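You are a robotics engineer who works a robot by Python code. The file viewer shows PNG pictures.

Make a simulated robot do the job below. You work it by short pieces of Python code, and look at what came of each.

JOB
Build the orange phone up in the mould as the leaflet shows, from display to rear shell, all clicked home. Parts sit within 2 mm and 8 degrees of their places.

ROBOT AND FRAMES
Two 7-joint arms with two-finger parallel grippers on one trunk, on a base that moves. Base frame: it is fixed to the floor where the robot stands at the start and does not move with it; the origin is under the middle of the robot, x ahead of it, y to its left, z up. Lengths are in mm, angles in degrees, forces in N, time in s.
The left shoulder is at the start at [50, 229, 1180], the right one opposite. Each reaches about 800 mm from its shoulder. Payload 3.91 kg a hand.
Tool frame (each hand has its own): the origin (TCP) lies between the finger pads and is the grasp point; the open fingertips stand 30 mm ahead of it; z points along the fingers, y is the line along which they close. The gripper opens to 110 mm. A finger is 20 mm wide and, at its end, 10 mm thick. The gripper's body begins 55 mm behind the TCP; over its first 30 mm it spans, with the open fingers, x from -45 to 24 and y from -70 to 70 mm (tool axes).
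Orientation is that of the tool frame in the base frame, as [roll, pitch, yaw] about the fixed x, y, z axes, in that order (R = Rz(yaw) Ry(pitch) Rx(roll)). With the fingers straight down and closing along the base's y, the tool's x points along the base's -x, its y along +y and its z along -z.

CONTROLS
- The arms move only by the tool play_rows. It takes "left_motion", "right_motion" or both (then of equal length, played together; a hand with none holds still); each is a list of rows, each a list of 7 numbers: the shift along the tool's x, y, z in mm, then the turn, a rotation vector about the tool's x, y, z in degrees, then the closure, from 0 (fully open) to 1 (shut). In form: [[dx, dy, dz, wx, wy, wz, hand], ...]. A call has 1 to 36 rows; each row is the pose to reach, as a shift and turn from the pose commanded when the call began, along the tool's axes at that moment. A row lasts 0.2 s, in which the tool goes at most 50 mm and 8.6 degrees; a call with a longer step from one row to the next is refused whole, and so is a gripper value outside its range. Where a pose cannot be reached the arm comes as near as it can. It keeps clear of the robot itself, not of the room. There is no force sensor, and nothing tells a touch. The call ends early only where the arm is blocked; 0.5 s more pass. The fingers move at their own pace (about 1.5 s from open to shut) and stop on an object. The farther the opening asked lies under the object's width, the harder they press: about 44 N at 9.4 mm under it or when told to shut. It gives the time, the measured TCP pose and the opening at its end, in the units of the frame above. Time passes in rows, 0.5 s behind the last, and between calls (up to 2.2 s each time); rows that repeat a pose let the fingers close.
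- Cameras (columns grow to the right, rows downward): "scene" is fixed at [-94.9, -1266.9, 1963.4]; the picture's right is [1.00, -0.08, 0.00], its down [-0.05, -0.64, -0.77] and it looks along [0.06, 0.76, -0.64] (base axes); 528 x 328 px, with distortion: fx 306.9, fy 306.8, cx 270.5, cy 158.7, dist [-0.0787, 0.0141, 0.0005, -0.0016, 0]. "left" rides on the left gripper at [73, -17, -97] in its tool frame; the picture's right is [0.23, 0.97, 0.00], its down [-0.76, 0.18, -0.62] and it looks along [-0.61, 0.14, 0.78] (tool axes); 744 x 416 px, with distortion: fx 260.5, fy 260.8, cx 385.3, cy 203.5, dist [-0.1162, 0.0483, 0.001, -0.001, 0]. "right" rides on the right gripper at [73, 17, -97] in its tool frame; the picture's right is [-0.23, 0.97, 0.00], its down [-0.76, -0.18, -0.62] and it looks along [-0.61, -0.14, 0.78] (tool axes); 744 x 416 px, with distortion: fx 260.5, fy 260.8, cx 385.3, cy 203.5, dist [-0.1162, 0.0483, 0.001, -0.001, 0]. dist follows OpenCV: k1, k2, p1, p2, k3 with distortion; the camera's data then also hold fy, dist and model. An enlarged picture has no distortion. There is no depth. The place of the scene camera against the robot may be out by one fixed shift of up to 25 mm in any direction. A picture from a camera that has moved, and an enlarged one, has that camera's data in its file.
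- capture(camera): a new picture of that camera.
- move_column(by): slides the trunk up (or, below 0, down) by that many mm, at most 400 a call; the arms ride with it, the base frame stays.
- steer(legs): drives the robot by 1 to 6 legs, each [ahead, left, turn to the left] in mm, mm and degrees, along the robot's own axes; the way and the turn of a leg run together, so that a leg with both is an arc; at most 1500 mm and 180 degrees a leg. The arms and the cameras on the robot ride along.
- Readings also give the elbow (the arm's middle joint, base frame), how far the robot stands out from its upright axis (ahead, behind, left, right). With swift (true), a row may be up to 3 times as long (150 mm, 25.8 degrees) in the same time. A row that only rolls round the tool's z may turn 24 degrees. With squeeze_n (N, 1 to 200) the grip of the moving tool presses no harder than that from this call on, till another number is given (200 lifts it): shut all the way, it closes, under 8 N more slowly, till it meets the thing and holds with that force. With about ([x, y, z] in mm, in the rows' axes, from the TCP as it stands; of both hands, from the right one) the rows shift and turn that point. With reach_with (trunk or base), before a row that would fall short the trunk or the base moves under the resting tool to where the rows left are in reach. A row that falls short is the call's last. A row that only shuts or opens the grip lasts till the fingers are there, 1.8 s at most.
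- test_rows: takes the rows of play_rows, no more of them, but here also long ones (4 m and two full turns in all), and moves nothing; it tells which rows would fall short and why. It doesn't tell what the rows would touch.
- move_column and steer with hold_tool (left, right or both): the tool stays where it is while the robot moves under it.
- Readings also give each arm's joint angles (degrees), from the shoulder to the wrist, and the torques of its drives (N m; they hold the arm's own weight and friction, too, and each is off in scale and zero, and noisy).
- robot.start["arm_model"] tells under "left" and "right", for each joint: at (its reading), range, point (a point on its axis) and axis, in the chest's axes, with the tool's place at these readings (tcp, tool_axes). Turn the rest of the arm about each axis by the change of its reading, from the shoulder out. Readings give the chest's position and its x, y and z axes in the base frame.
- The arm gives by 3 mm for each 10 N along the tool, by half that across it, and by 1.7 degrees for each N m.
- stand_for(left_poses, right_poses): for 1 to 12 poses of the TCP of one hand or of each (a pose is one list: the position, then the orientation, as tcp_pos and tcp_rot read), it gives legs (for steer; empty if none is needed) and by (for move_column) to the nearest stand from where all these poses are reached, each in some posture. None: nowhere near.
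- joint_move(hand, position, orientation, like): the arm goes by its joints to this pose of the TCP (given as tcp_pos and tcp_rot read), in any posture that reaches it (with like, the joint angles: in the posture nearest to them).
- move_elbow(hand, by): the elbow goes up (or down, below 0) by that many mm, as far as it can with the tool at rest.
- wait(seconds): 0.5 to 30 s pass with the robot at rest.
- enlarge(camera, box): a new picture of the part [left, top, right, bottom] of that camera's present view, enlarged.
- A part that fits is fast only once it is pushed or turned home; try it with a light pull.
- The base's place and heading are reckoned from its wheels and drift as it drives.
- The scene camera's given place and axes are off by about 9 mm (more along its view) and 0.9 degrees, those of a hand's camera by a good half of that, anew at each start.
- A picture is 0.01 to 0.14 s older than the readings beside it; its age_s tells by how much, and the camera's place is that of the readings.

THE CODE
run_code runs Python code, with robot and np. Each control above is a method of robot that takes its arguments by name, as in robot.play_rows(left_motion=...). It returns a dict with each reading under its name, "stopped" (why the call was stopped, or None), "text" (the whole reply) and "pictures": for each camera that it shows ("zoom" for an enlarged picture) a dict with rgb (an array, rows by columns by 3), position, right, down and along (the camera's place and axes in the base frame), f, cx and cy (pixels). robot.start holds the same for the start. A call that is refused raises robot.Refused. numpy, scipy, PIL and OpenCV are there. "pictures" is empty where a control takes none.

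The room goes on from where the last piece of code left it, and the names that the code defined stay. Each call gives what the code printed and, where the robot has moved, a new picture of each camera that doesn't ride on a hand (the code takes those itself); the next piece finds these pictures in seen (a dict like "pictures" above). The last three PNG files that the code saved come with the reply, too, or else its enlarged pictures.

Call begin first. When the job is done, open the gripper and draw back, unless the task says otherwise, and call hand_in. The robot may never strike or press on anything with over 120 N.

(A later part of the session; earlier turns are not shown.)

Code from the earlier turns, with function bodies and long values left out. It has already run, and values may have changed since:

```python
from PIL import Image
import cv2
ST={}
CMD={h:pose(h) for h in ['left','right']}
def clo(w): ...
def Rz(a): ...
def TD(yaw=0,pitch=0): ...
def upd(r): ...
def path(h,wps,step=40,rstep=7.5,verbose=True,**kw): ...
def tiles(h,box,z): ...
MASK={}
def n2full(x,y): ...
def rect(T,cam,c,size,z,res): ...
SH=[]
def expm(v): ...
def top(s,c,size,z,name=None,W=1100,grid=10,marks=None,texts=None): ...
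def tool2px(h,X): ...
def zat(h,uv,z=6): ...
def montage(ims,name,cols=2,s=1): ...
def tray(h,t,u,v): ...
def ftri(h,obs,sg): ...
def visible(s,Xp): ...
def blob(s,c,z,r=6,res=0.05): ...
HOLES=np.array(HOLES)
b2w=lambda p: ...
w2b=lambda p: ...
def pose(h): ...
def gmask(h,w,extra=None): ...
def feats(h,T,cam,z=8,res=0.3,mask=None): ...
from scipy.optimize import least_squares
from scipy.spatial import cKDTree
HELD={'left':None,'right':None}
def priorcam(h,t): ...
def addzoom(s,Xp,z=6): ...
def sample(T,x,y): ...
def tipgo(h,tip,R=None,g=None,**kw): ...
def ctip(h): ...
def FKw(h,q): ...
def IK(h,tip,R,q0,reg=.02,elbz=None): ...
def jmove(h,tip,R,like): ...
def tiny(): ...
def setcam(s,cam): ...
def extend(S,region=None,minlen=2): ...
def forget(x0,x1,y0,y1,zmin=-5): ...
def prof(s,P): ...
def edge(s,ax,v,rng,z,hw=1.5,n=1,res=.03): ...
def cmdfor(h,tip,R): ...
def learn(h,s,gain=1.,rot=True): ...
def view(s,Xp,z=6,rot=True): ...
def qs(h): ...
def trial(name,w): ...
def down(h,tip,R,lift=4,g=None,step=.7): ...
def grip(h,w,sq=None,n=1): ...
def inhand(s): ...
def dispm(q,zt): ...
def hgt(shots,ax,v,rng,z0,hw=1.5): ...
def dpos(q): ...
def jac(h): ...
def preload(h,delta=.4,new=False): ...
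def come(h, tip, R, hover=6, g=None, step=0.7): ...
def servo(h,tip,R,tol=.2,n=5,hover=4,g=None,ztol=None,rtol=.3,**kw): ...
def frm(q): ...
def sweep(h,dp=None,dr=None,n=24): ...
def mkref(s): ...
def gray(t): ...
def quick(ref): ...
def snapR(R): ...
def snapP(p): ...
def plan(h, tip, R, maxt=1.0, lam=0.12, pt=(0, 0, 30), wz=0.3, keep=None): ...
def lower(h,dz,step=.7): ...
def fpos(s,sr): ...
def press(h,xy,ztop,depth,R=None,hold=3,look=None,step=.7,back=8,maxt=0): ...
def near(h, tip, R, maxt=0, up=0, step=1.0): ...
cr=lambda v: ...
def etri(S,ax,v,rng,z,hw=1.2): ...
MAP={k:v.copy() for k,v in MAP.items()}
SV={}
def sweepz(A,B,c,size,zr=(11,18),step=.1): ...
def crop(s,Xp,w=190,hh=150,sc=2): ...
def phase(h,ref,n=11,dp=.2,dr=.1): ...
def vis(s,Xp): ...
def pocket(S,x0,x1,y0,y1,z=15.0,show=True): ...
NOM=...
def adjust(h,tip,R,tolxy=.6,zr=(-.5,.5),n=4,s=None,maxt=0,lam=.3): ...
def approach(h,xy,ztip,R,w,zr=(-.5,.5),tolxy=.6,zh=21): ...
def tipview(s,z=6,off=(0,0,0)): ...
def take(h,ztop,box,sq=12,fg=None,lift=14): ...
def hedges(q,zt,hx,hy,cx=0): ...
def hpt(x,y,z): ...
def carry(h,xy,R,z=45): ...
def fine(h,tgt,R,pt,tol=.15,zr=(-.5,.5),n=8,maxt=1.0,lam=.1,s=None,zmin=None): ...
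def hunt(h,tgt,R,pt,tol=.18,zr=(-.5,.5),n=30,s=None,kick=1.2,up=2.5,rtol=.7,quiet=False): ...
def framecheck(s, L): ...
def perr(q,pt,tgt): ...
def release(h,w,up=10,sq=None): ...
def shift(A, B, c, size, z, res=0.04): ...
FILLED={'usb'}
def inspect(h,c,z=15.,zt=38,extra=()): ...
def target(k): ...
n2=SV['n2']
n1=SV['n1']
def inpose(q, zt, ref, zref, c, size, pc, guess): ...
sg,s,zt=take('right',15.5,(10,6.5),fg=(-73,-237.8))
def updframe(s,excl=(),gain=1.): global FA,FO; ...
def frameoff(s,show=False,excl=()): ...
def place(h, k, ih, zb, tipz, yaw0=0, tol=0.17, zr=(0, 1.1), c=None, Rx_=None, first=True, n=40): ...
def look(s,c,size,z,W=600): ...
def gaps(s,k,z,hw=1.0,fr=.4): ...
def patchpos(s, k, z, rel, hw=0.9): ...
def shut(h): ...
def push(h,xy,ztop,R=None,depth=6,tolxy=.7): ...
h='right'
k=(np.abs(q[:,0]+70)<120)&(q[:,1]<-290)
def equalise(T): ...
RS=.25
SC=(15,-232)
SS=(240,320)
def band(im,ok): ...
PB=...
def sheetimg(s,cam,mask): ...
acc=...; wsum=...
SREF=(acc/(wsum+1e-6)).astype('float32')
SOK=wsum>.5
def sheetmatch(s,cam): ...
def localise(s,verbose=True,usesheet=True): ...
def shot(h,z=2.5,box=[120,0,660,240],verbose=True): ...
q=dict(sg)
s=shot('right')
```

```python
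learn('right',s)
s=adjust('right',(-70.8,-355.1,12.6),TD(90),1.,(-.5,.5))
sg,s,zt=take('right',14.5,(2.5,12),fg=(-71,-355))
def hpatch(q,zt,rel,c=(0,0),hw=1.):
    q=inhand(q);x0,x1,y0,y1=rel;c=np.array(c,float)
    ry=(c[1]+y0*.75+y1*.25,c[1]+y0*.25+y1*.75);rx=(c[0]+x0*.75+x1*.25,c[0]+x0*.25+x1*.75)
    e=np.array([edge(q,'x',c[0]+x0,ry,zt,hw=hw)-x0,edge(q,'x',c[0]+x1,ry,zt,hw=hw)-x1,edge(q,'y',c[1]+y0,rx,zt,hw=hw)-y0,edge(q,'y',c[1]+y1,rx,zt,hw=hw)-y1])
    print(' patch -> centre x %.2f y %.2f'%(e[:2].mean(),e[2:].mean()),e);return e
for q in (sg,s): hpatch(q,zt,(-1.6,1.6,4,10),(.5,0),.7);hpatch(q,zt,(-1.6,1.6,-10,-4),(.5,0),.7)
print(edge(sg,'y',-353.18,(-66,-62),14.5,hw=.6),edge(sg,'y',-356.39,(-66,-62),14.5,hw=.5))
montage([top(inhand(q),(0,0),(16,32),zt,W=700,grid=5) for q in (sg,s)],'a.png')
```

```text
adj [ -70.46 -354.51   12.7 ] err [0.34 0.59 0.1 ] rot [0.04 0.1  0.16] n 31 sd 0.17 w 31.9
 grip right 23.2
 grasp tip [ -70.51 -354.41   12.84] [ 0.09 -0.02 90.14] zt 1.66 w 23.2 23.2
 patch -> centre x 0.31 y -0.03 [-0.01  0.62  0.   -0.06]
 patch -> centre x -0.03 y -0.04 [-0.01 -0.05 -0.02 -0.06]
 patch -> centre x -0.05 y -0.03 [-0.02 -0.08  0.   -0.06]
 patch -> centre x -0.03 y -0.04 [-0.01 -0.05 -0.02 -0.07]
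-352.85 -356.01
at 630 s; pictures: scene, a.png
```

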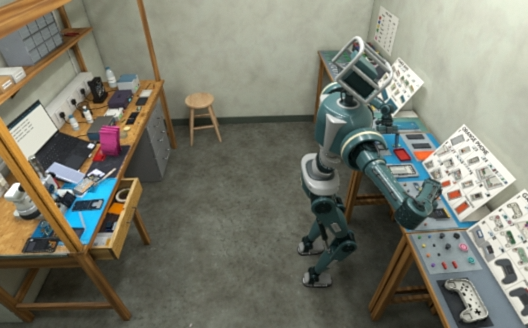

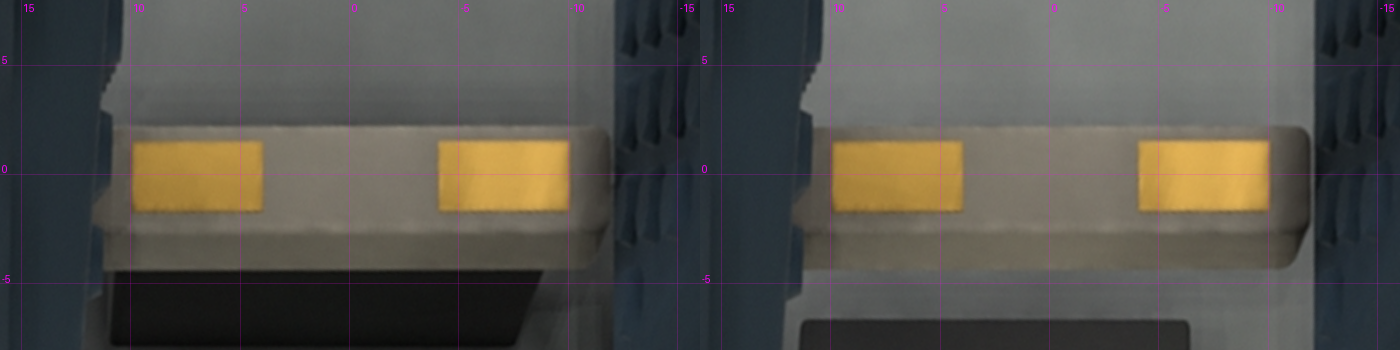

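```python
HW=b2w(HOLES)
_loc0=localise
def holematch(s,cam):
    q=dict(s);q['cam']=cam;Xs=[];ns=[]
    for H in HW:
        if not all(vis(q,H+d) for d in [(5,5,0),(-5,5,0),(5,-5,0),(-5,-5,0)]): continue
        r=5.2;res=.05;im,ok,_,_=rect(s['tiles'],cam,H[:2],(2*r,2*r),H[2],res)
        if not ok.all(): continue
        g=im.astype(float).mean(2);th=(np.percentile(g,5)+np.percentile(g,70))/2
        n,lab,st,ce=cv2.connectedComponentsWithStats((g<th).astype('uint8'));k=lab[104,104]
        if k==0 or not(20<st[k][4]*res*res<30) or max(st[k][2:4])*res>6.6: continue
        W0=np.array([H[0]+r-(ce[k][1]+.5)*res,H[1]+r-(ce[k][0]+.5)*res,H[2]]);Pc=(W0-cam[0])@cam[1];Xs.append(H);ns.append(Pc[:2]/Pc[2])
    return np.array(Xs).reshape(-1,3),np.array(ns).reshape(-1,2)
def localise(s,verbose=True,usesheet=True):
    h=s['h'];o0,C0=s['cam0'];F=s['F']
    Pc=(MAP['X']-o0)@C0;ok=Pc[:,2]>30;idx=np.where(ok)[0];n=Pc[ok,:2]/Pc[ok,2:]
    tree=cKDTree(n);I=[];J=[]
    for i,nb in enumerate(tree.query_ball_point(F['n'],0.028)):
        if not nb: continue
        nb=idx[nb];d=np.linalg.norm(MAP['de'][nb]-F['de'][i],axis=1);k=d.argmin()
        if d[k]<250: I.append(i);J.append(nb[k])
    I=np.array(I,int);J=np.array(J,int);nI=len(I)
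    Xm=MAP['X'][J];ob=F['n'][I];sg=np.sqrt(0.07**2+(0.04*F['sz'][I])**2)*1.3
    a,b,c=sheetmatch(s,s['cam0']);Xm=np.r_[Xm,a];ob=np.r_[ob,b];sg=np.r_[sg,.12+.4*(1-c)]
    ps=np.array([1.,1,1]+[np.radians(.15)]*3)
    def rs(v):
        Pc=(Xm-o0-v[:3])@(expm(v[3:])@C0);return (Pc[:,:2]/Pc[:,2:]-ob)/(sg/np.linalg.norm(Xm-o0,axis=1))[:,None]
    v=np.zeros(6);nh=0
    for c in [20,10,5,3,2,None,4,2,1.5,1.5]:
        if c is None:
            a,b=holematch(s,(o0+v[:3],expm(v[3:])@C0));nh=len(a);Xm=np.r_[Xm,a];ob=np.r_[ob,b];sg=np.r_[sg,[.04]*nh];continue
        r=rs(v);e=np.linalg.norm(r,axis=1);w=1/(1+(e/c)**2)
        if nh: w[-nh:]=1/(1+(e[-nh:]/8)**2)
        Jm=np.stack([((rs(v+np.eye(6)[a]*ps[a]*1e-3)-r)*w[:,None]).ravel()/(ps[a]*1e-3) for a in range(6)],1)
        Hm=Jm.T@Jm+np.diag(1/ps**2);v=v-np.linalg.solve(Hm,Jm.T@(r*w[:,None]).ravel()+v/ps**2)
    e=np.linalg.norm(rs(v),axis=1);setcam(s,(o0+v[:3],expm(v[3:])@C0));s['inl']=Xm[:nI][e[:nI]<2];s['inlI']=I[e[:nI]<2];s['inl2']=Xm[nI:][e[nI:]<2]
    a=s['tip']-s['cam'][0];A=np.c_[np.eye(3),-np.array([[0,-a[2],a[1]],[a[2],0,-a[0]],[-a[1],a[0],0]])]
    s['sd']=np.sqrt(np.diag(A@np.linalg.inv(Hm)@A.T));s['n']=int((e<2).sum())
    if verbose: print('loc',h,'n',s['n'],'(sheet %d)'%len(s['inl2']),'holes',e[len(e)-nh:],'/',len(e),'tip',s['tip'],'sd',s['sd'],'rot',s['rot'],'dcam',v[:3])
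ih=(-.04,-.03,0)
s=place('right','ant',ih,-1.84,18.6,yaw0=90,tol=.15);v=tipview(s);localise(s)
hpatch(s,zt,(-1.6,1.6,4,10),(0,0),.7)
sl=shot('left');zz=s['tip'][2]+zt;c=target('ant');vl=view(sl,np.r_[c,zz])
def wpatch(q,z,c,rel,hw=.8):
    x0,x1,y0,y1=rel;ry=(c[1]+y0*.75+y1*.25,c[1]+y0*.25+y1*.75);rx=(c[0]+x0*.75+x1*.25,c[0]+x0*.25+x1*.75)
    e=np.array([edge(q,'x',c[0]+x0,ry,z,hw=hw)-x0-c[0],edge(q,'x',c[0]+x1,ry,z,hw=hw)-x1-c[0],edge(q,'y',c[1]+y0,rx,z,hw=hw)-y0-c[1],edge(q,'y',c[1]+y1,rx,z,hw=hw)-y1-c[1]])
    print(' ',q['h'],'off x %.2f y %.2f'%(e[:2].mean(),e[2:].mean()),e);return e
for q in (s,sl): wpatch(q,zz,c,(4,10,-1.6,1.6));wpatch(q,zz,c,(-10,-4,-1.6,1.6))
montage([v,vl],'a.png')
```

```text
hover [-34.96 -31.21  23.67] 70
 frameoff [ 0.2   0.34 -0.03] n x,y 14 12 mad 0.04
 hunt 10 tip [-33.78 -30.94  19.49] err [ 0.07 -0.13  0.89] rot [ 0.11 -0.02 -0.17] n 63 sd 0.08 w 23.2 GOOD
 frameoff [ 0.18  0.39 -0.07] n x,y 13 9 mad 0.04
 against frame [ 0.1  -0.2   0.89]
 hunt 13 tip [-34.   -30.57  18.72] err [-0.11  0.16  0.12] rot [ 0.22 -0.16 -0.2 ] n 59 sd 0.09 w 23.2 GOOD
 frameoff [ 0.18  0.39 -0.07] n x,y 13 9 mad 0.04
 against frame [-0.1   0.16  0.12]
loc right n 59 (sheet 16) holes [0.07 0.36] / 81 tip [-34.   -30.57  18.72] sd [0.03 0.03 0.09] rot [-0.16 -0.23 89.67] dcam [ 0.13 -1.94 -0.92]
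 patch -> centre x 0.29 y -0.02 [-0.01  0.58  0.01 -0.05]
loc left n 19 (sheet 8) holes [0.44 0.82 0.87] / 36 tip [-39.94 138.51  56.  ] sd [0.05 0.06 0.07] rot [  0.16 -30.01 -89.81] dcam [ 0.65 -0.67  0.46]
  right off x -0.10 y 0.10 [-0.09 -0.11  0.12  0.09]
  right off x -0.12 y 0.15 [-0.09 -0.15  0.21  0.1 ]
  left off x 0.07 y -0.44 [ 0.08  0.06 -0.66 -0.22]
  left off x 0.08 y -0.22 [ 0.15  0.02 -0.62  0.19]
at 675 s; pictures: scene, a.png
```

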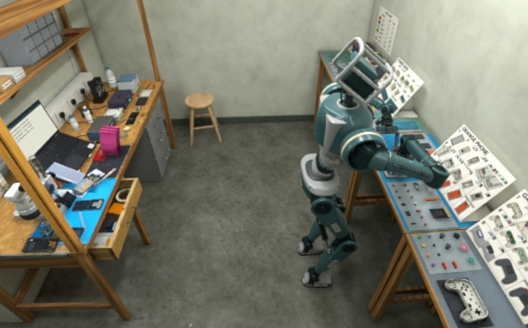

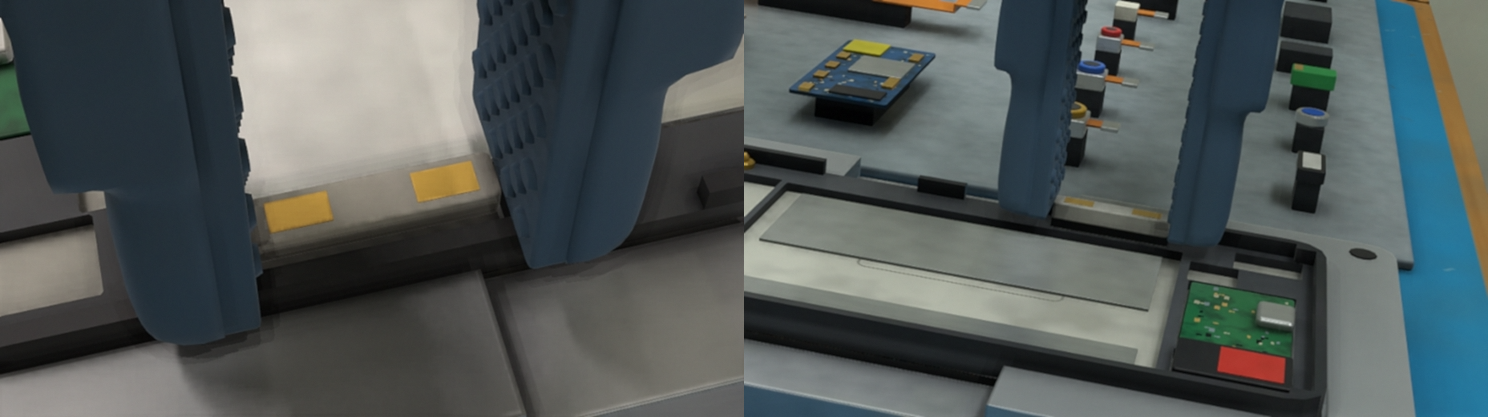

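```python
s,v=release('right',28)
lower('right',-14,3);FILLED.add('ant')
sl=shot('left',verbose=False);vl=view(sl,np.r_[c,16.85]);s=shot('right',verbose=False);view(s,np.r_[c,16.85]);updframe(s);c=target('ant')
for q in (s,sl): wpatch(q,16.85,c,(4,10,-1.6,1.6));wpatch(q,16.85,c,(-10,-4,-1.6,1.6))
A=s
montage([v,vl],'a.png')
```

```text
released tip [-34.05 -30.8   18.67] w 28.1
 frameoff [ 0.24  0.38 -0.05] n x,y 13 14 mad 0.04
  right off x -0.24 y 0.06 [-0.24 -0.24 -0.27  0.39]
  right off x -0.21 y 0.09 [-0.22 -0.21 -0.3   0.47]
  left off x -0.14 y -0.31 [-0.11 -0.18 -0.67  0.04]
  left off x -0.13 y -0.22 [-0.1  -0.16 -0.65  0.21]
at 678 s; pictures: scene, a.png
```

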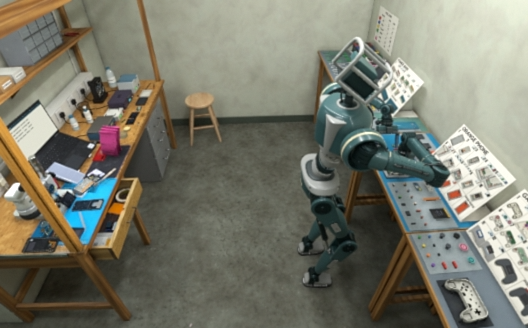

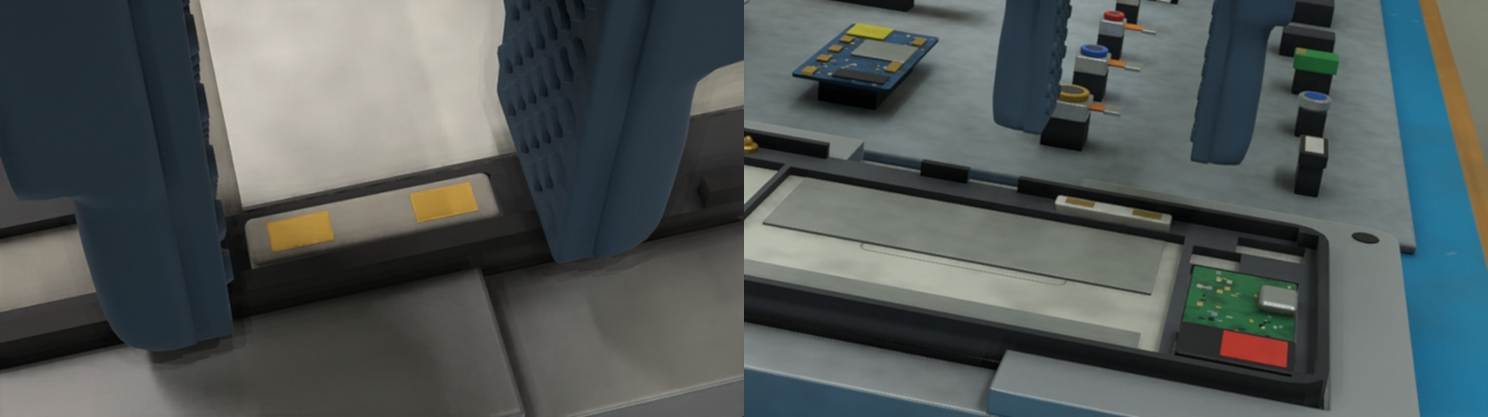

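```python
push('right',(c[0],-22.8),16.85,TD(90))
tipgo('right',(c[0],-30.8,33),TD(90),clo(30),verbose=False);upd(robot.wait(seconds=.5))
sl=shot('left',verbose=False);vl=view(sl,np.r_[c,16.85]);s=shot('right',verbose=False);v=view(s,np.r_[c,16.85]);updframe(s);c=target('ant')
for q in (s,sl): wpatch(q,16.85,c,(4,10,-1.6,1.6));wpatch(q,16.85,c,(-10,-4,-1.6,1.6))
print('jack',edge(n1,'x',-68,(-194,-190),15.6,n=2),edge(n1,'x',-81.3,(-194,-190),15.6,n=2),edge(n1,'y',-188,(-79,-73),15.6,n=3),edge(n1,'y',-196,(-79,-73),15.6,n=2))
wpatch(n1,15.6,(-74.7,-192),(3.2,5.7,-3,3),.6)
montage([v,look(n1,(-74.7,-192),(16,16),15.6,417)],'a.png')
```

```text
pressed: read err [-0.22  1.    6.3 ] tq [7.45, -0.32, 2.57, 0.11, -0.18, 0.47, -0.04]
 tip [-33.08 -23.6   16.28] give [ 0.3  -0.68  5.83]
 frameoff [ 0.12  0.3  -0.07] n x,y 14 15 mad 0.04
  right off x 0.01 y -0.02 [ 0.01  0.02 -0.71  0.67]
  right off x 0.04 y 0.33 [ 0.04  0.05 -0.05  0.71]
  left off x 0.12 y -0.26 [ 0.15  0.09 -0.64  0.12]
  left off x 0.15 y -0.14 [ 0.18  0.12 -0.54  0.27]
jack [(-68.81, -384), (-68.43, -147)] [(-82.4, -21), (-81.25, -205)] [(-187.85, -173), (-187.56, 25), (-186.65, -267)] [(-197.01, -36), (-195.74, -137)]
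  right off x 0.17 y 0.11 [0.16 0.19 0.1  0.13]
at 690 s; pictures: scene, a.png
```

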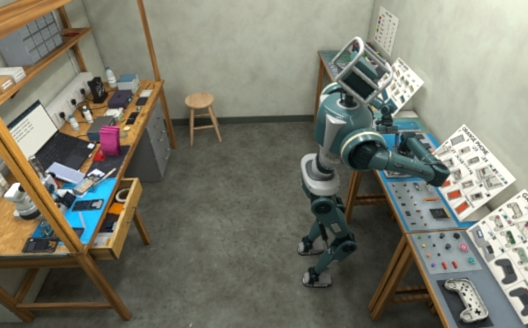

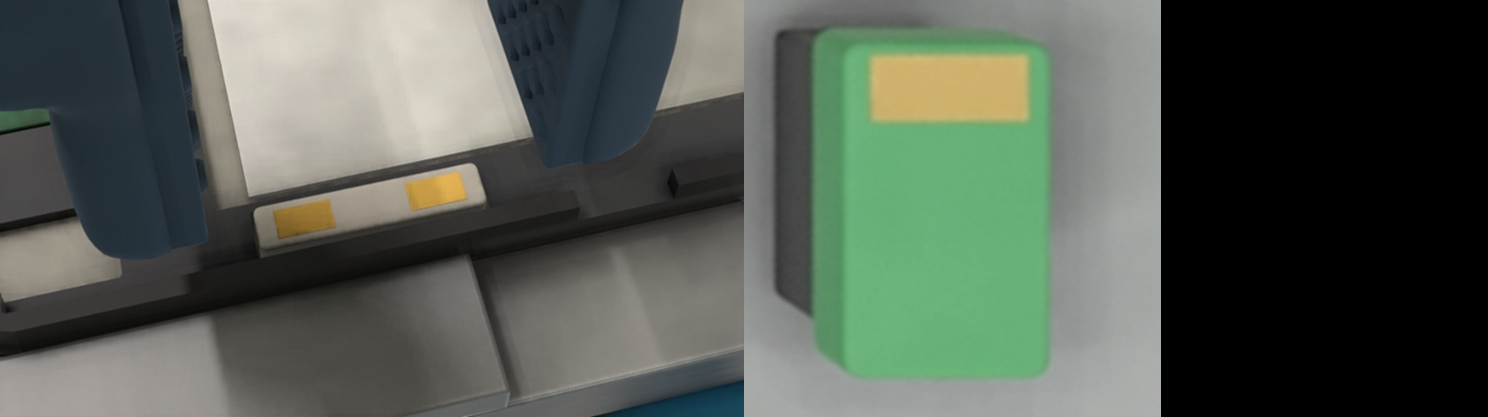

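```python
h='right';carry(h,(-60,-100),TD(45),z=50);carry(h,(-74.8,-191.9),TD(),z=45)
s=approach(h,(-74.8,-191.9),13.4,TD(),17,zr=(-.5,.55),tolxy=.8)
sg,s,zt=take('right',15.55,(6.5,4),fg=(-75,-192))
for q in (sg,s): e=hpatch(q,zt,(3.5,6,-3,3),(-74.83-sg['tip'][0],0),.7);hedges(q,zt,6.5,4,-74.83-sg['tip'][0])
montage([top(inhand(q),(0,0),(22,20),zt,W=500,grid=5) for q in (sg,s)],'a.png')
```

```text
grip right 16.9
 hover [ -73.91 -192.21   21.77] 76
 adj [ -75.42 -192.22   14.13] err [-0.62 -0.32  0.73] rot [-0.08 -0.17  0.07] n 64 sd 0.04 w 16.9
 adj [ -74.39 -192.27   13.09] err [ 0.41 -0.37 -0.31] rot [-0.11 -0.23  0.03] n 61 sd 0.05 w 16.9
 grip right 7.0
 grasp tip [ -74.32 -192.17   13.23] [-0.12 -0.21  0.03] zt 2.32 w 7.0 7.0
 patch -> centre x -0.44 y 0.06 [-0.43 -0.44 -0.09  0.21]
 hand far [(5.57, -143), (5.81, 112)] near [(-8.79, -134), (-7.31, 139), (-6.55, -37)] y [[(-4.32, -68), (-3.78, -69)], [(3.12, 19), (4.9, -6)]]
 patch -> centre x -0.31 y 0.14 [-0.44 -0.18 -0.07  0.35]
 hand far [(5.56, -168), (5.82, 310)] near [(-8.77, -115), (-7.3, 125), (-6.64, -67)] y [[(-4.34, -45), (-3.93, -51)], [(3.09, 23), (3.5, 8)]]
at 704 s; pictures: scene, a.png
```

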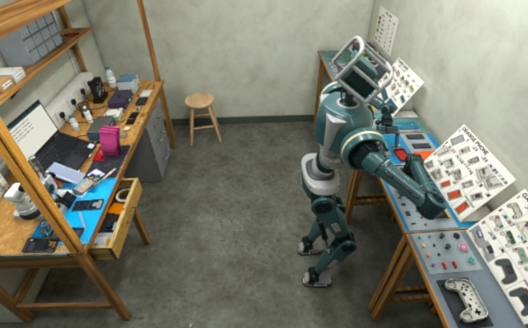

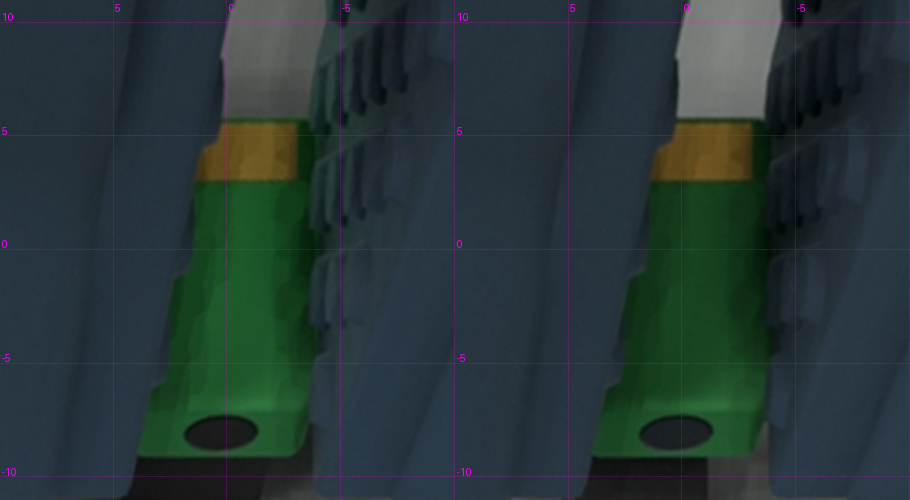

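```python
ih=(-.44,-.05,0)
s=place('right','jack',ih,-2.2,18.6,tol=.15);v0=tipview(s)
e=hpatch(s,zt,(3.5,6,-3,3),(-.44,0),.5)
if s['good'] and abs(e[0]+.44)<.12:
    s,v=release('right',12);lower('right',-10,3);FILLED.add('jack')
    A=inspect('right',(-64,-25));updframe(A);wpatch(A,17.85,target('jack'),(3.5,6,-3,3),.45)
    montage([v,look(A,target('jack'),(22,22),17,417)],'a.png')
else: montage([v0],'a.png',1)
```

```text
hover [-65.76 -27.96  23.81] 82
 frameoff [ 0.14  0.23 -0.01] n x,y 2 3 mad 0.00
 hunt 8 tip [-66.33 -27.62  19.15] err [0.1  0.08 0.55] rot [-0.14  0.12 -0.12] n 76 sd 0.03 w 7.0 GOOD
 frameoff [0.14 0.24 0.01] n x,y 2 2 mad 0.01
 against frame [0.08 0.1  0.55]
 patch -> centre x -0.27 y 0.07 [-0.42 -0.12 -0.08  0.23]
 released tip [-66.4  -27.6   19.17] w 11.9
 frameoff [ 0.94  0.27 -0.07] n x,y 5 5 mad 0.03
  right off x 0.22 y -0.02 [ 0.29  0.14 -0.02 -0.01]
at 728 s; pictures: scene, a.png
```

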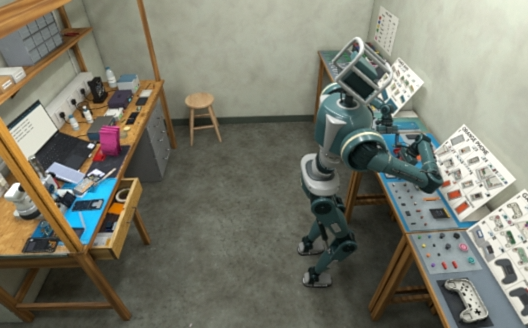

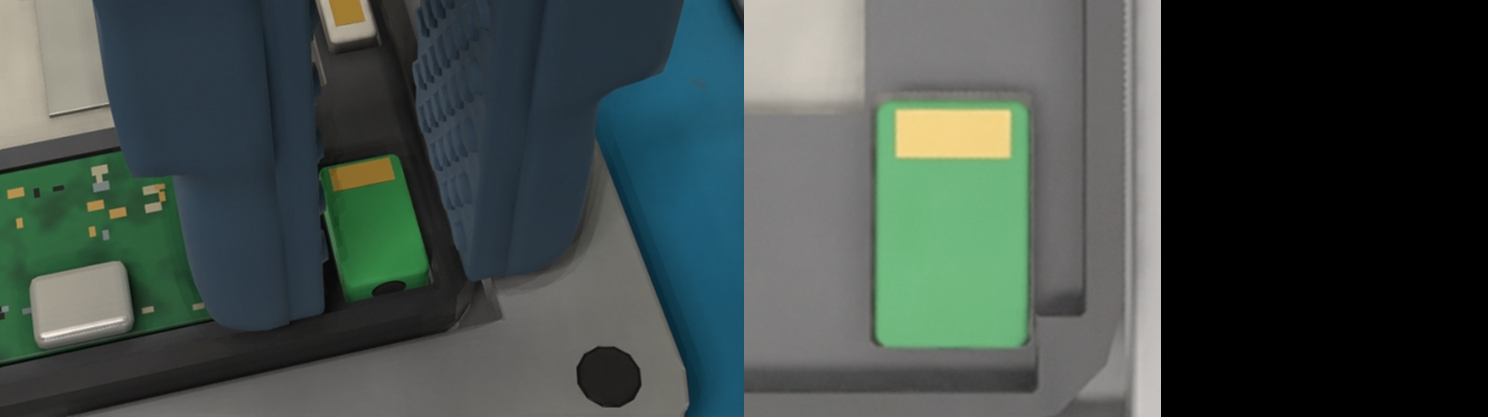

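```python
FO=np.array([.14,.24]);FA=-.02
frameoff(A,show=True);localise(A)
wpatch(A,17.85,target('jack'),(3.5,6,-3,3),.45)
for v,r,z in [(-49.6,(-20,-10),15),(-51.5,(-21,-16),15),(-61.2,(-21,-16),15),(-60.0,(-30,-26),15)]: print(v,edge(A,'x',v,r,z,n=3))
tiny()
```

```text
frameoff [ 0.94  0.27 -0.07] n x,y 5 5 mad 0.03
[('motorx-1o', 0.07), ('motorx+1f', -0.7), ('motory-1f', 0.01), ('motory+1f', 0.44), ('battx-1o', 0.02), ('battx-1o', -0.02), ('battx-1o', -0.14), ('batty-1f', 0.03), ('batty-1f', -0.04), ('batty-1f', -0.02)]
loc right n 75 (sheet 42) holes [0.58 1.47] / 115 tip [-53.27 -39.1   39.64] sd [0.04 0.02 0.05] rot [ 0.4  24.82  0.35] dcam [-0.56 -1.65 -0.46]
  right off x -0.05 y 0.05 [-0.06 -0.04  0.05  0.06]
-49.6 [(-49.56, 47), (-48.91, 162), (-48.43, 44)]
-51.5 [(-51.95, -84), (-51.55, -432), (-51.31, 119)]
-61.2 [(-62.22, 3), (-61.11, 105), (-60.37, 159)]
-60.0 [(-60.87, -689), (-60.47, -191), (-59.9, -176)]
at 728 s; pictures: a.png
```

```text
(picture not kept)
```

```python
import inspect as _i
def frameoff(s,show=False,excl=()):
    A=[];b=[];nm=[];o=s['cam'][0]
    for k,(cx,cy,sx,sy) in NOM.items():
        if k in FILLED or k in excl: continue
        hx,hy=sx/2+.35,sy/2+.35
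        for ax,sg in [('x',-1),('x',1),('y',-1),('y',1)]:
            i=0 if ax=='x' else 1;v=(cx,cy)[i]+sg*(hx,hy)[i];m0=(cx,cy)[1-i];L=(hx,hy)[1-i]
            if k=='main' and ax=='y': m0,L=42,5
            for m in ([m0] if L<14 else np.linspace(m0-L+8,m0+L-8,int(L/9)+1)):
                hw=min(L*.55,5);P=np.array((v,m,15.) if i==0 else (m,v,15.));kk=(o[i]-v)*sg/(o[2]-15)
                dP=np.array([0,hw,0]) if i==0 else np.array([hw,0,0])
                if abs(kk)>1 or not all(vis(s,P+d) for d in(dP,-dP)): continue
                e=edge(s,ax,v,(m-hw,m+hw),15. if kk>0 else 13.35,hw=.75,n=3)
                e=[a for a in e if a[1]*sg<-50]
                if not e: continue
                mx=max(abs(a[1]) for a in e);e=max([a for a in e if abs(a[1])>.4*mx],key=lambda a:a[0]*sg)[0]
                A.append([1,0,-m] if i==0 else [0,1,m]);b.append(e-v);nm.append('%s%s%+d%s'%(k,ax,sg,'o' if kk>0 else 'f'))
    if len(b)<2: print(' frameoff: too few');return np.r_[FO,FA]
    A=np.array(A,float);b=np.array(b)
    f=lambda u:np.r_[A@[u[0],u[1],np.radians(u[2])]-b,(u[2]-FA)*.3,(u[:2]-FO)*.03]
    u=least_squares(f,np.r_[FO,FA],loss='soft_l1',f_scale=.07).x
    u=least_squares(f,u,loss='cauchy',f_scale=.07).x;r=f(u)[:-3]
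    print(' frameoff',u,'n x,y',int(A[:,0].sum()),int(A[:,1].sum()),'mad %.2f'%np.median(np.abs(r)))
    if show: print([(a,round(float(c),2)) for a,c in zip(nm,-r)])
    return u
updframe(A);wpatch(A,17.85,target('jack'),(3.5,6,-3,3),.45)
push('right',(-63.5,-22),17.85)
B=inspect('right',(-64,-25));updframe(B);wpatch(B,17.85,target('jack'),(3.5,6,-3,3),.45)
def disc(s,c,z,r,f):
    res=.03;im,ok,_,_=rect(s['tiles'],s['cam'],c,(2*r,2*r),z,res);g=f(im.astype(float));m=g>np.percentile(g,97)*.5
    n,lab,st,ce=cv2.connectedComponentsWithStats(m.astype('uint8'));k=1+np.argmax(st[1:,4]);H=m.shape[0]
    cn=max(cv2.findContours((lab==k).astype('uint8'),cv2.RETR_EXTERNAL,cv2.CHAIN_APPROX_NONE)[0],key=len)[:,0].astype(float)
    P=np.c_[c[0]+H*res/2-(cn[:,1]+.5)*res,c[1]+H*res/2-(cn[:,0]+.5)*res];return P
def circ(P,r0,fix=False):
    o=least_squares(lambda u:np.linalg.norm(P-u[:2],axis=1)-(r0 if fix else u[2]),np.r_[P.mean(0),r0],loss='cauchy',f_scale=.04).x;return o
blue=lambda im:(im[...,2]-im[...,0])
print('motor',circ(disc(n1,(-75,-150),14.1,4.5,blue),3.2))
v=look(B,target('jack'),(22,22),17,417)
h='right';tipgo(h,(-60,-30,45),TD(),clo(17),verbose=False);carry(h,(-75,-150),TD(),z=45)
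s=approach(h,(-75,-150),12.1,TD(),17,zr=(-.55,.45),tolxy=.8)
montage([tipview(s),v],'a.png')
```

```text
frameoff [ 0.68  0.23 -0.1 ] n x,y 5 5 mad 0.02
  right off x -0.40 y -0.04 [-0.41 -0.4  -0.04 -0.03]
 pressed: read err [-1.15  2.17  4.8 ] tq [6.76, -0.46, 2.18, 0.48, -0.25, 0.38, -0.05]
 tip [-63.4  -21.39  16.73] give [0.09 0.76 4.88]
 frameoff [ 0.24  0.12 -0.07] n x,y 5 5 mad 0.03
  right off x 0.01 y -0.07 [-0.    0.02 -0.08 -0.07]
motor [ -74.88 -149.9     3.11]
 grip right 16.5
 hover [ -74.   -149.87   20.5 ] 57
 adj [ -75.09 -149.71   13.65] err [-0.09  0.29  1.55] rot [-0.14 -0.    0.24] n 51 sd 0.05 w 16.5
 adj [ -75.09 -149.67   11.07] err [-0.09  0.33 -1.03] rot [-0.17 -0.03  0.19] n 29 sd 0.07 w 16.5
 adj [ -75.13 -150.52   12.22] err [-0.13 -0.52  0.12] rot [-0.15 -0.01  0.23] n 41 sd 0.06 w 16.5
at 754 s; pictures: scene, a.png
```

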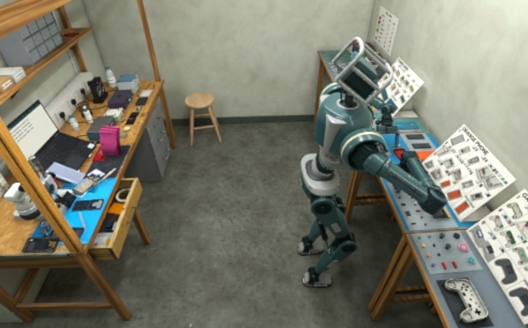

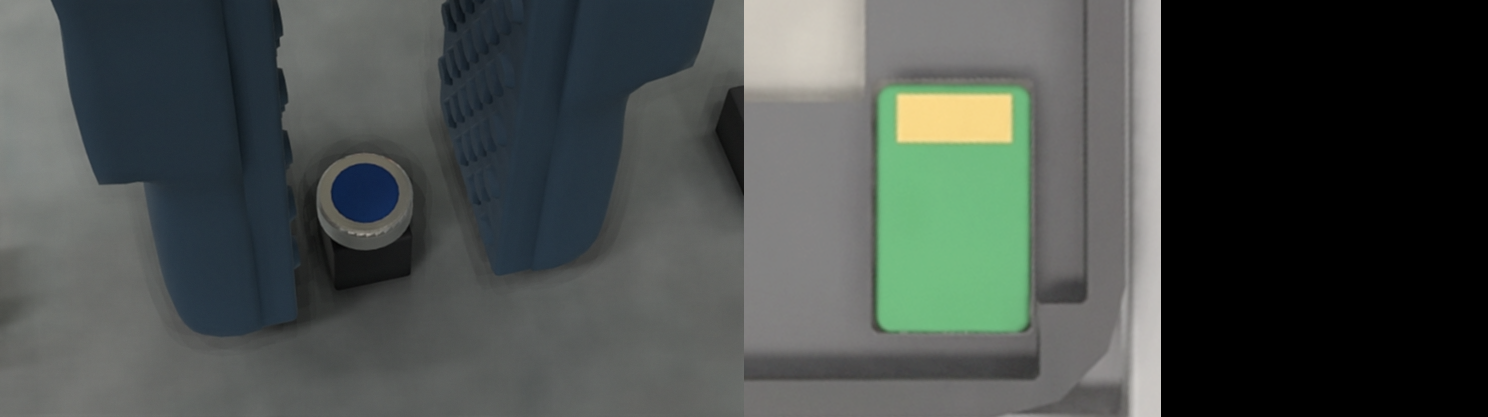

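```python
sg,s,zt=take('right',14.1,(4.5,4.5),fg=(-75,-150))
for q in (sg,s): print(circ(disc(inhand(q),(0,0),zt,4.5,blue),3.11,True),circ(disc(inhand(q),(0,0),zt,4.5,blue),3.11))
montage([top(inhand(q),(0,0),(16,16),zt,W=400,grid=5) for q in (sg,s)],'a.png')
```

```text
grip right 8.1
 grasp tip [ -75.   -150.54   12.28] [-0.16 -0.06 -0.19] zt 1.82 w 8.1 8.1
[ 0.32 -0.05  3.11] [ 0.32 -0.06  3.1 ]
[ 0.3  -0.05  3.11] [ 0.3  -0.05  3.1 ]
at 758 s; pictures: scene, a.png
```

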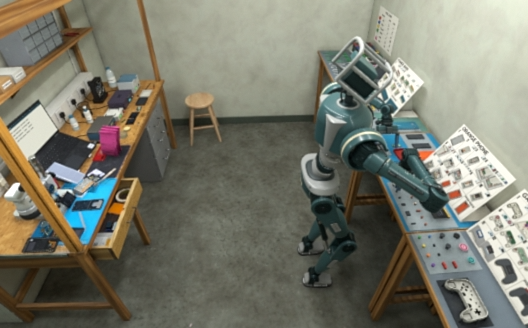

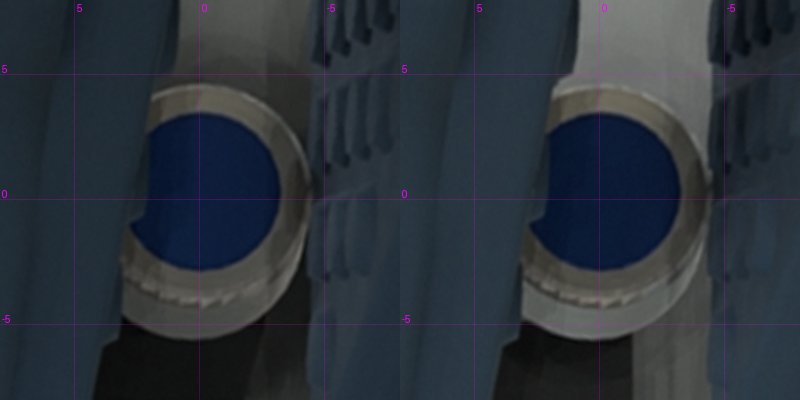

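```python
ih=(.25,-.05,0)
s=place('right','motor',ih,-1.28,18.0,tol=.15);v0=tipview(s)
e=circ(disc(inhand(s),(0,0),zt,4.5,blue),3.11,True);print(e)
if s['good'] and abs(e[0]-.3)<.12:
    s,v=release('right',13);lower('right',-10,3);FILLED.add('motor')
    s=shot('right',verbose=False);view(s,(-62,-24,16));updframe(s);wpatch(s,17.85,target('jack'),(3.5,6,-3,3),.45)
    print('motor oblique',circ(disc(s,target('motor'),16.45,4.5,blue),3.11,True)[:2]-target('motor'))
    A=inspect('right',(-58,-20));updframe(A);print('motor',circ(disc(A,target('motor'),16.45,4.5,blue),3.11)[:2]-target('motor'))
    montage([v,look(A,target('motor'),(22,22),16,417)],'a.png')
else: montage([v0],'a.png',1)
```

```text
hover [-55.78 -18.46  22.65] 74
 frameoff [0.07 0.09 0.05] n x,y 1 3 mad 0.01
 hunt 6 tip [-56.75 -18.44  18.66] err [-0.08 -0.02  0.66] rot [ 0.33  0.01 -0.01] n 70 sd 0.03 w 8.1 GOOD
 frameoff [0.06 0.01 0.08] n x,y 1 3 mad 0.00
 against frame [-0.09  0.09  0.66]
[ 0.31 -0.06  3.11]
 released tip [-56.74 -18.41  18.7 ] w 12.9
 frameoff [0.07 0.05 0.11] n x,y 1 4 mad 0.01
  right off x 0.05 y 0.13 [0.04 0.06 0.11 0.16]
motor oblique [-0.33 -0.02]
 frameoff [ 0.26  0.08 -0.  ] n x,y 3 3 mad 0.02
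motor [-0.38 -0.19]
at 779 s; pictures: scene, a.png
```

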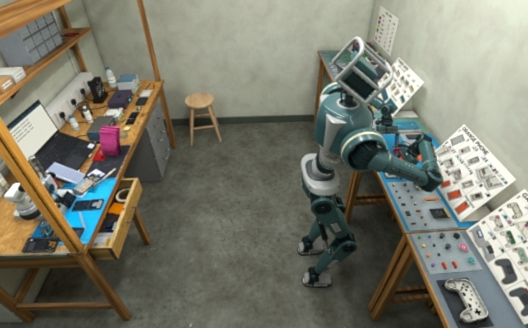

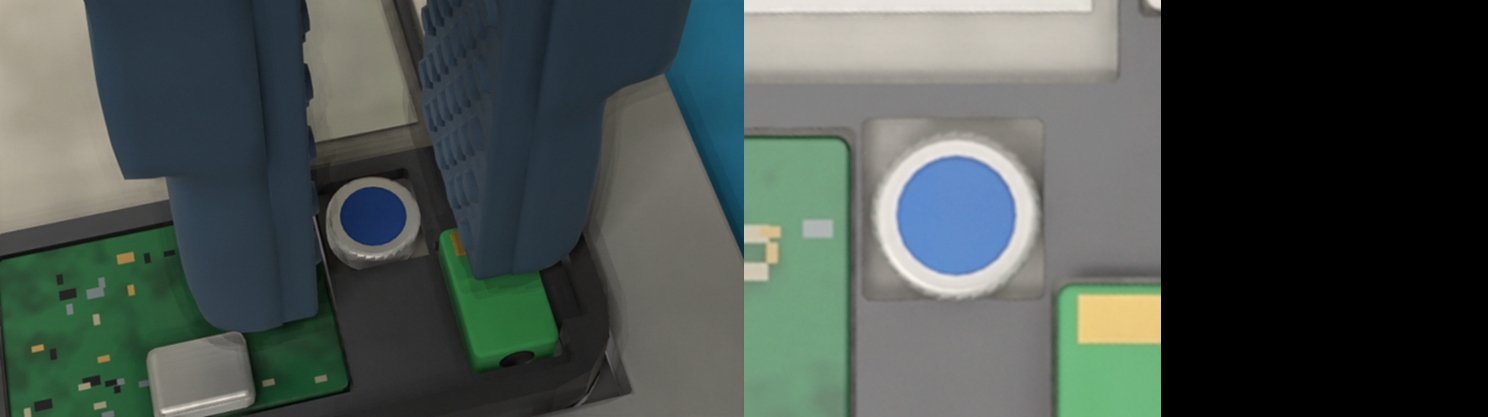

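```python
push('right',(-49.3,-17),16.45)
B=inspect('right',(-58,-20),extra=[(0,-32,15),(20,-32,15)]);updframe(B);print('motor',circ(disc(B,target('motor'),16.45,4.5,blue),3.11)[:2]-target('motor'));wpatch(B,17.85,target('jack'),(3.5,6,-3,3),.45)
v=look(B,target('motor'),(22,22),16,417)
N1=inspect('right',(6,-34),extra=[(-10,-34,15),(20,-34,15)]);updframe(N1)
montage([v],'a.png',1)
I=np.array(top(N1,(6,-33),(56,16),15,W=1100,grid=2));I2=np.array(top(N1,(6,-33),(56,16),18.35,W=1100,grid=2))
J1=np.array(top(n2,(-17,-323),(20,12),13.6,W=550,grid=2));J2=np.array(top(n2,(-16,-284),(28,16),13.6,W=770,grid=2))
montage([255*(a/255.)**.6 for a in (I,J1,J2)],'b.png',3)
```

```text
pressed: read err [0.03 3.1  6.4 ] tq [7.12, 0.81, 2.59, 0.67, 0.02, 0.02, -0.06]
 tip [-48.89 -15.74  15.85] give [0.35 1.46 5.39]
 frameoff [ 0.11 -0.16  0.09] n x,y 2 3 mad 0.01
motor [-0.05 -0.05]
  right off x -0.02 y -0.06 [-0.03 -0.02 -0.06 -0.06]
 frameoff [-0.02 -0.23  0.18] n x,y 16 9 mad 0.04
at 796 s; pictures: scene, a.png, b.png
```

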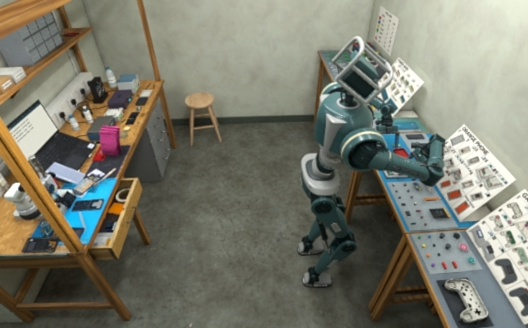

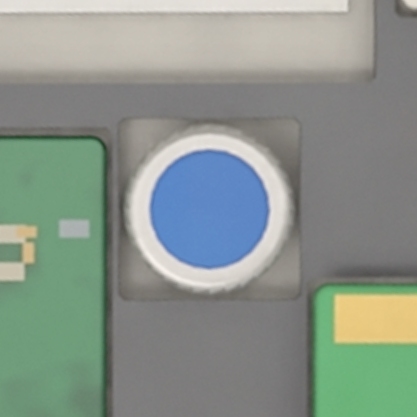

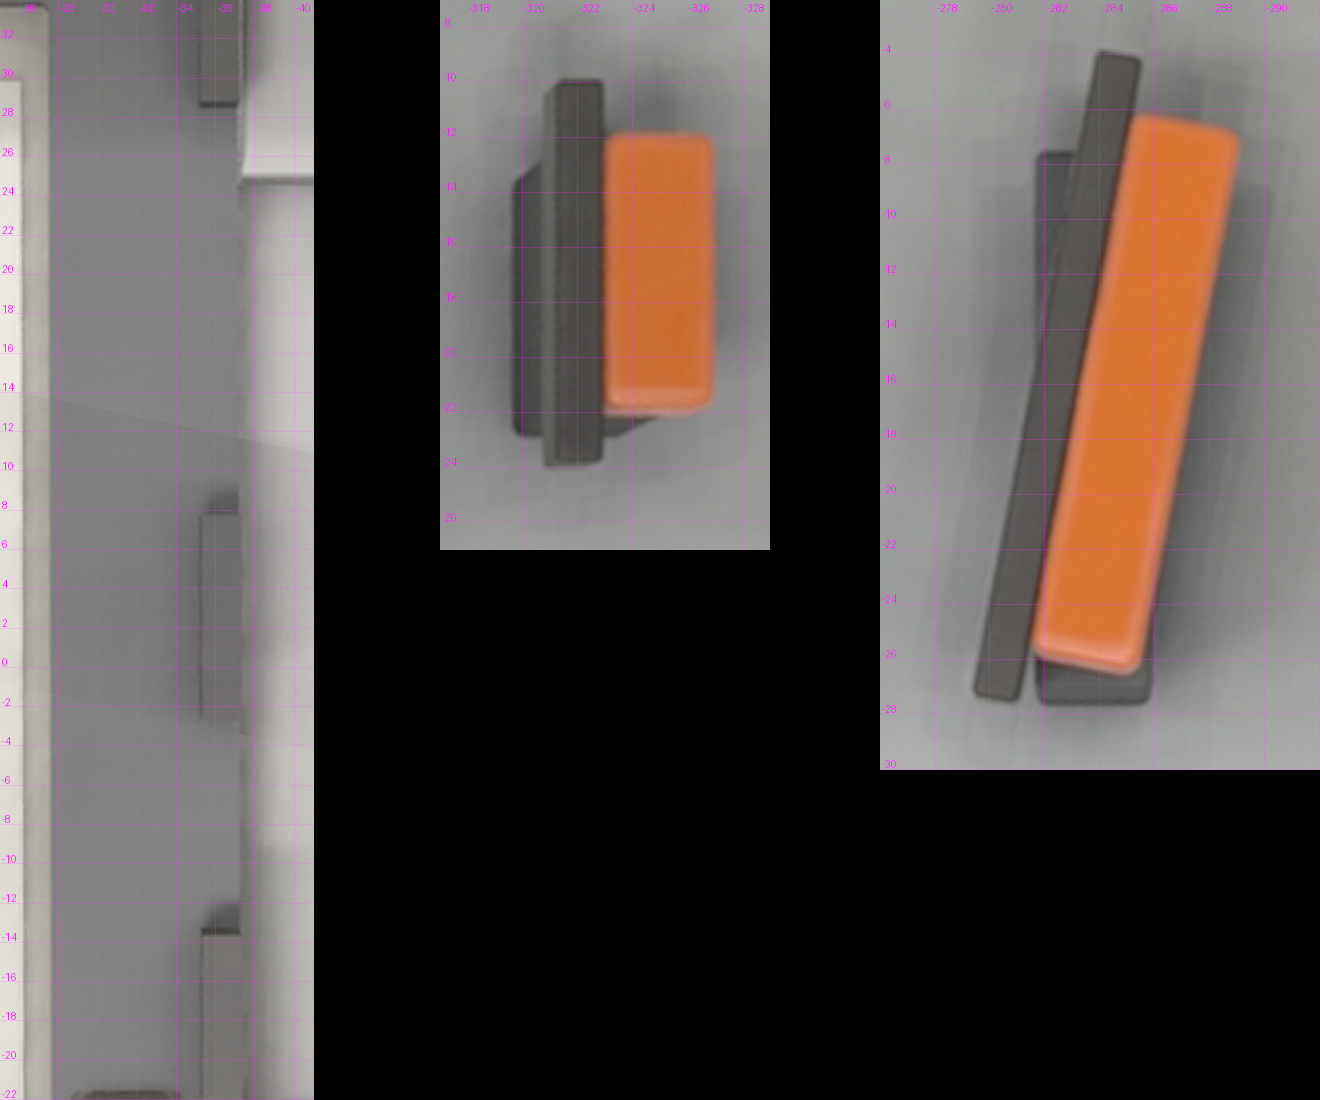

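```python
def toF(p): return Rz(-FA)[:2,:2]@(np.array(p,float)-FO)
for v in (-13.35,-2.65,7.85,28.55):
    e=edge(N1,'x',v,(-36.8,-35.6),18.35,hw=.9,n=3);print(v,[(round(float(toF((a,-36.2))[0]),2),b) for a,b in e])
for r in [(0,6),(-20,-15),(30,33)]:
    print([(round(float(toF((np.mean(r),a))[1]),2),b) for a,b in edge(N1,'y',-36.2,r,18.35,hw=1.6,n=3)])
print('short',edge(n2,'x',-11.85,(-326,-324),13.6,n=2),edge(n2,'x',-21.85,(-326,-324),13.6,n=3),edge(n2,'y',-327,(-19,-14),13.6,n=1),edge(n2,'y',-322,(-19,-14),13.6,n=4,hw=1.8))
h='right';tipgo(h,(0,-50,45),TD(),clo(13),verbose=False);carry(h,(-16.85,-324.15),TD(),z=45)
s=approach(h,(-16.85,-324.15),11.9,TD(),13,zr=(-.4,.35),tolxy=np.array([1,.5]))
montage([tipview(s)],'a.png',1)
```

```text
-13.35 [(-13.54, 12), (-13.27, -300), (-12.88, 109)]
-2.65 [(-3.42, -10), (-3.07, -33), (-2.59, -48)]
7.85 [(7.7, -132), (8.15, 17), (8.53, 25)]
28.55 [(27.61, -13), (28.02, -238), (28.34, 179)]
[(-36.95, -90), (-35.0, -118), (-34.79, 94)]
[(-37.37, -41), (-34.98, -138), (-34.77, 98)]
[(-37.32, -167), (-37.09, 240), (-36.87, -173)]
short [(-11.86, -271), (-10.48, 30)] [(-22.11, 311), (-21.88, -185), (-21.13, -121)] -326.95 [(-323.02, -393), (-321.42, -44), (-321.18, 154), (-320.72, -113)]
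 hover [ -18.11 -323.97   22.23] 123
 adj [ -16.03 -323.13   11.58] err [ 0.82  1.02 -0.32] rot [0.12 0.08 0.19] n 107 sd 0.05 w 13.5
 adj [ -16.7  -324.81   11.66] err [ 0.15 -0.66 -0.24] rot [0.14 0.07 0.21] n 101 sd 0.06 w 13.5
 adj [ -16.57 -323.83   11.69] err [ 0.28  0.32 -0.21] rot [0.11 0.04 0.18] n 97 sd 0.07 w 13.5
at 806 s; pictures: scene, a.png
```

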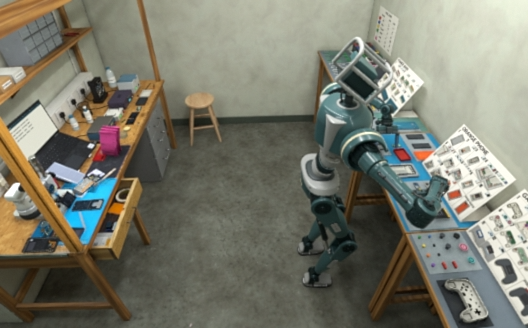

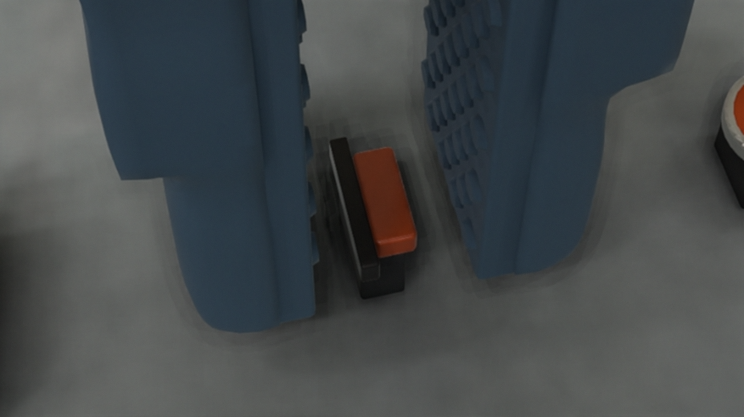

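```python
sg,s,zt=take('right',13.6,(7,3),sq=20,fg=(-17,-324))
for q in (sg,s):
    qq=inhand(q);print(edge(qq,'x',4.8,(-2.4,-1.2),zt,n=2),edge(qq,'x',-5.8,(-2,-.2),zt,n=4),edge(qq,'y',1,(-5,-3),zt,n=3,hw=1.5),edge(qq,'y',-2.8,(-4,2),zt,n=2,hw=1))
montage([255*(np.array(top(inhand(q),(0,0),(20,12),zt,W=600,grid=2))/255.)**.7 for q in (sg,s)],'a.png')
```

```text
grip right 4.9
 grasp tip [ -16.6  -323.76   11.67] [0.11 0.03 0.19] zt 1.93 w 4.9 4.9
[(4.63, 269), (4.85, -75)] [(-6.72, -31), (-6.49, 264), (-5.14, 133), (-4.74, -138)] [(1.14, -218), (1.39, 279), (1.69, 57)] [(-3.35, -101), (-2.71, -157)]
[(4.4, -25), (4.68, 562)] [(-6.51, 133), (-6.34, -131), (-5.13, 72), (-4.74, -150)] [(0.98, 59), (1.14, -207), (1.4, 237)] [(-3.35, -30), (-2.77, -89)]
at 811 s; pictures: scene, a.png
```

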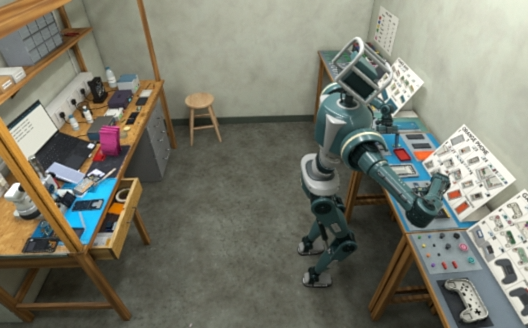

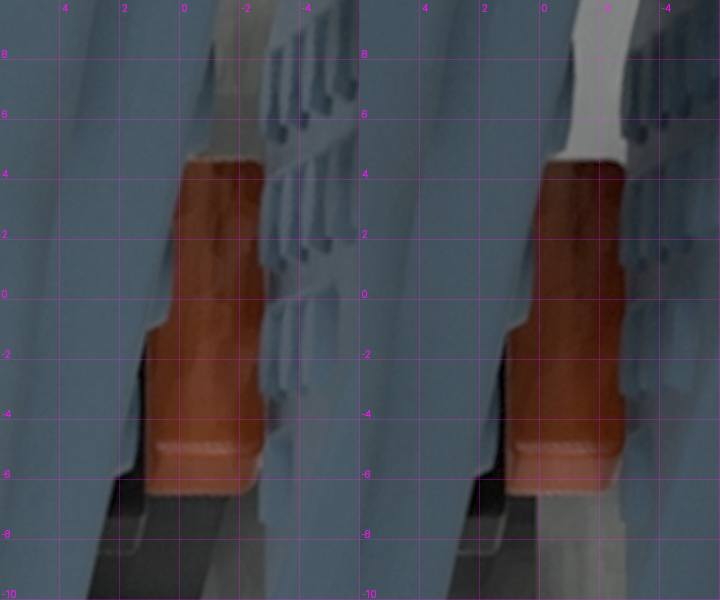

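```python
ih=(-.2,1.14,0);cF=(-8,-34.6)
s=place('right',None,ih,-.67,19.3,tol=np.array([.15,.25]),c=cF);v0=tipview(s)
sl=shot('left',verbose=False);vl=view(sl,(-8,-35,18))
montage([v0,vl],'a.png')
```

```text
hover [ -7.67 -35.41  25.49] 144
 frameoff [ 0.06 -0.33  0.11] n x,y 8 8 mad 0.03
 hunt 1 tip [ -7.68 -36.33  19.7 ] err [-0.   -0.25  0.41] rot [ 0.08 -0.1  -0.08] n 120 sd 0.03 w 4.9 GOOD
 frameoff [ 0.05 -0.34  0.09] n x,y 8 8 mad 0.03
 against frame [ 0.02 -0.25  0.41]
at 819 s; pictures: scene, a.png
```

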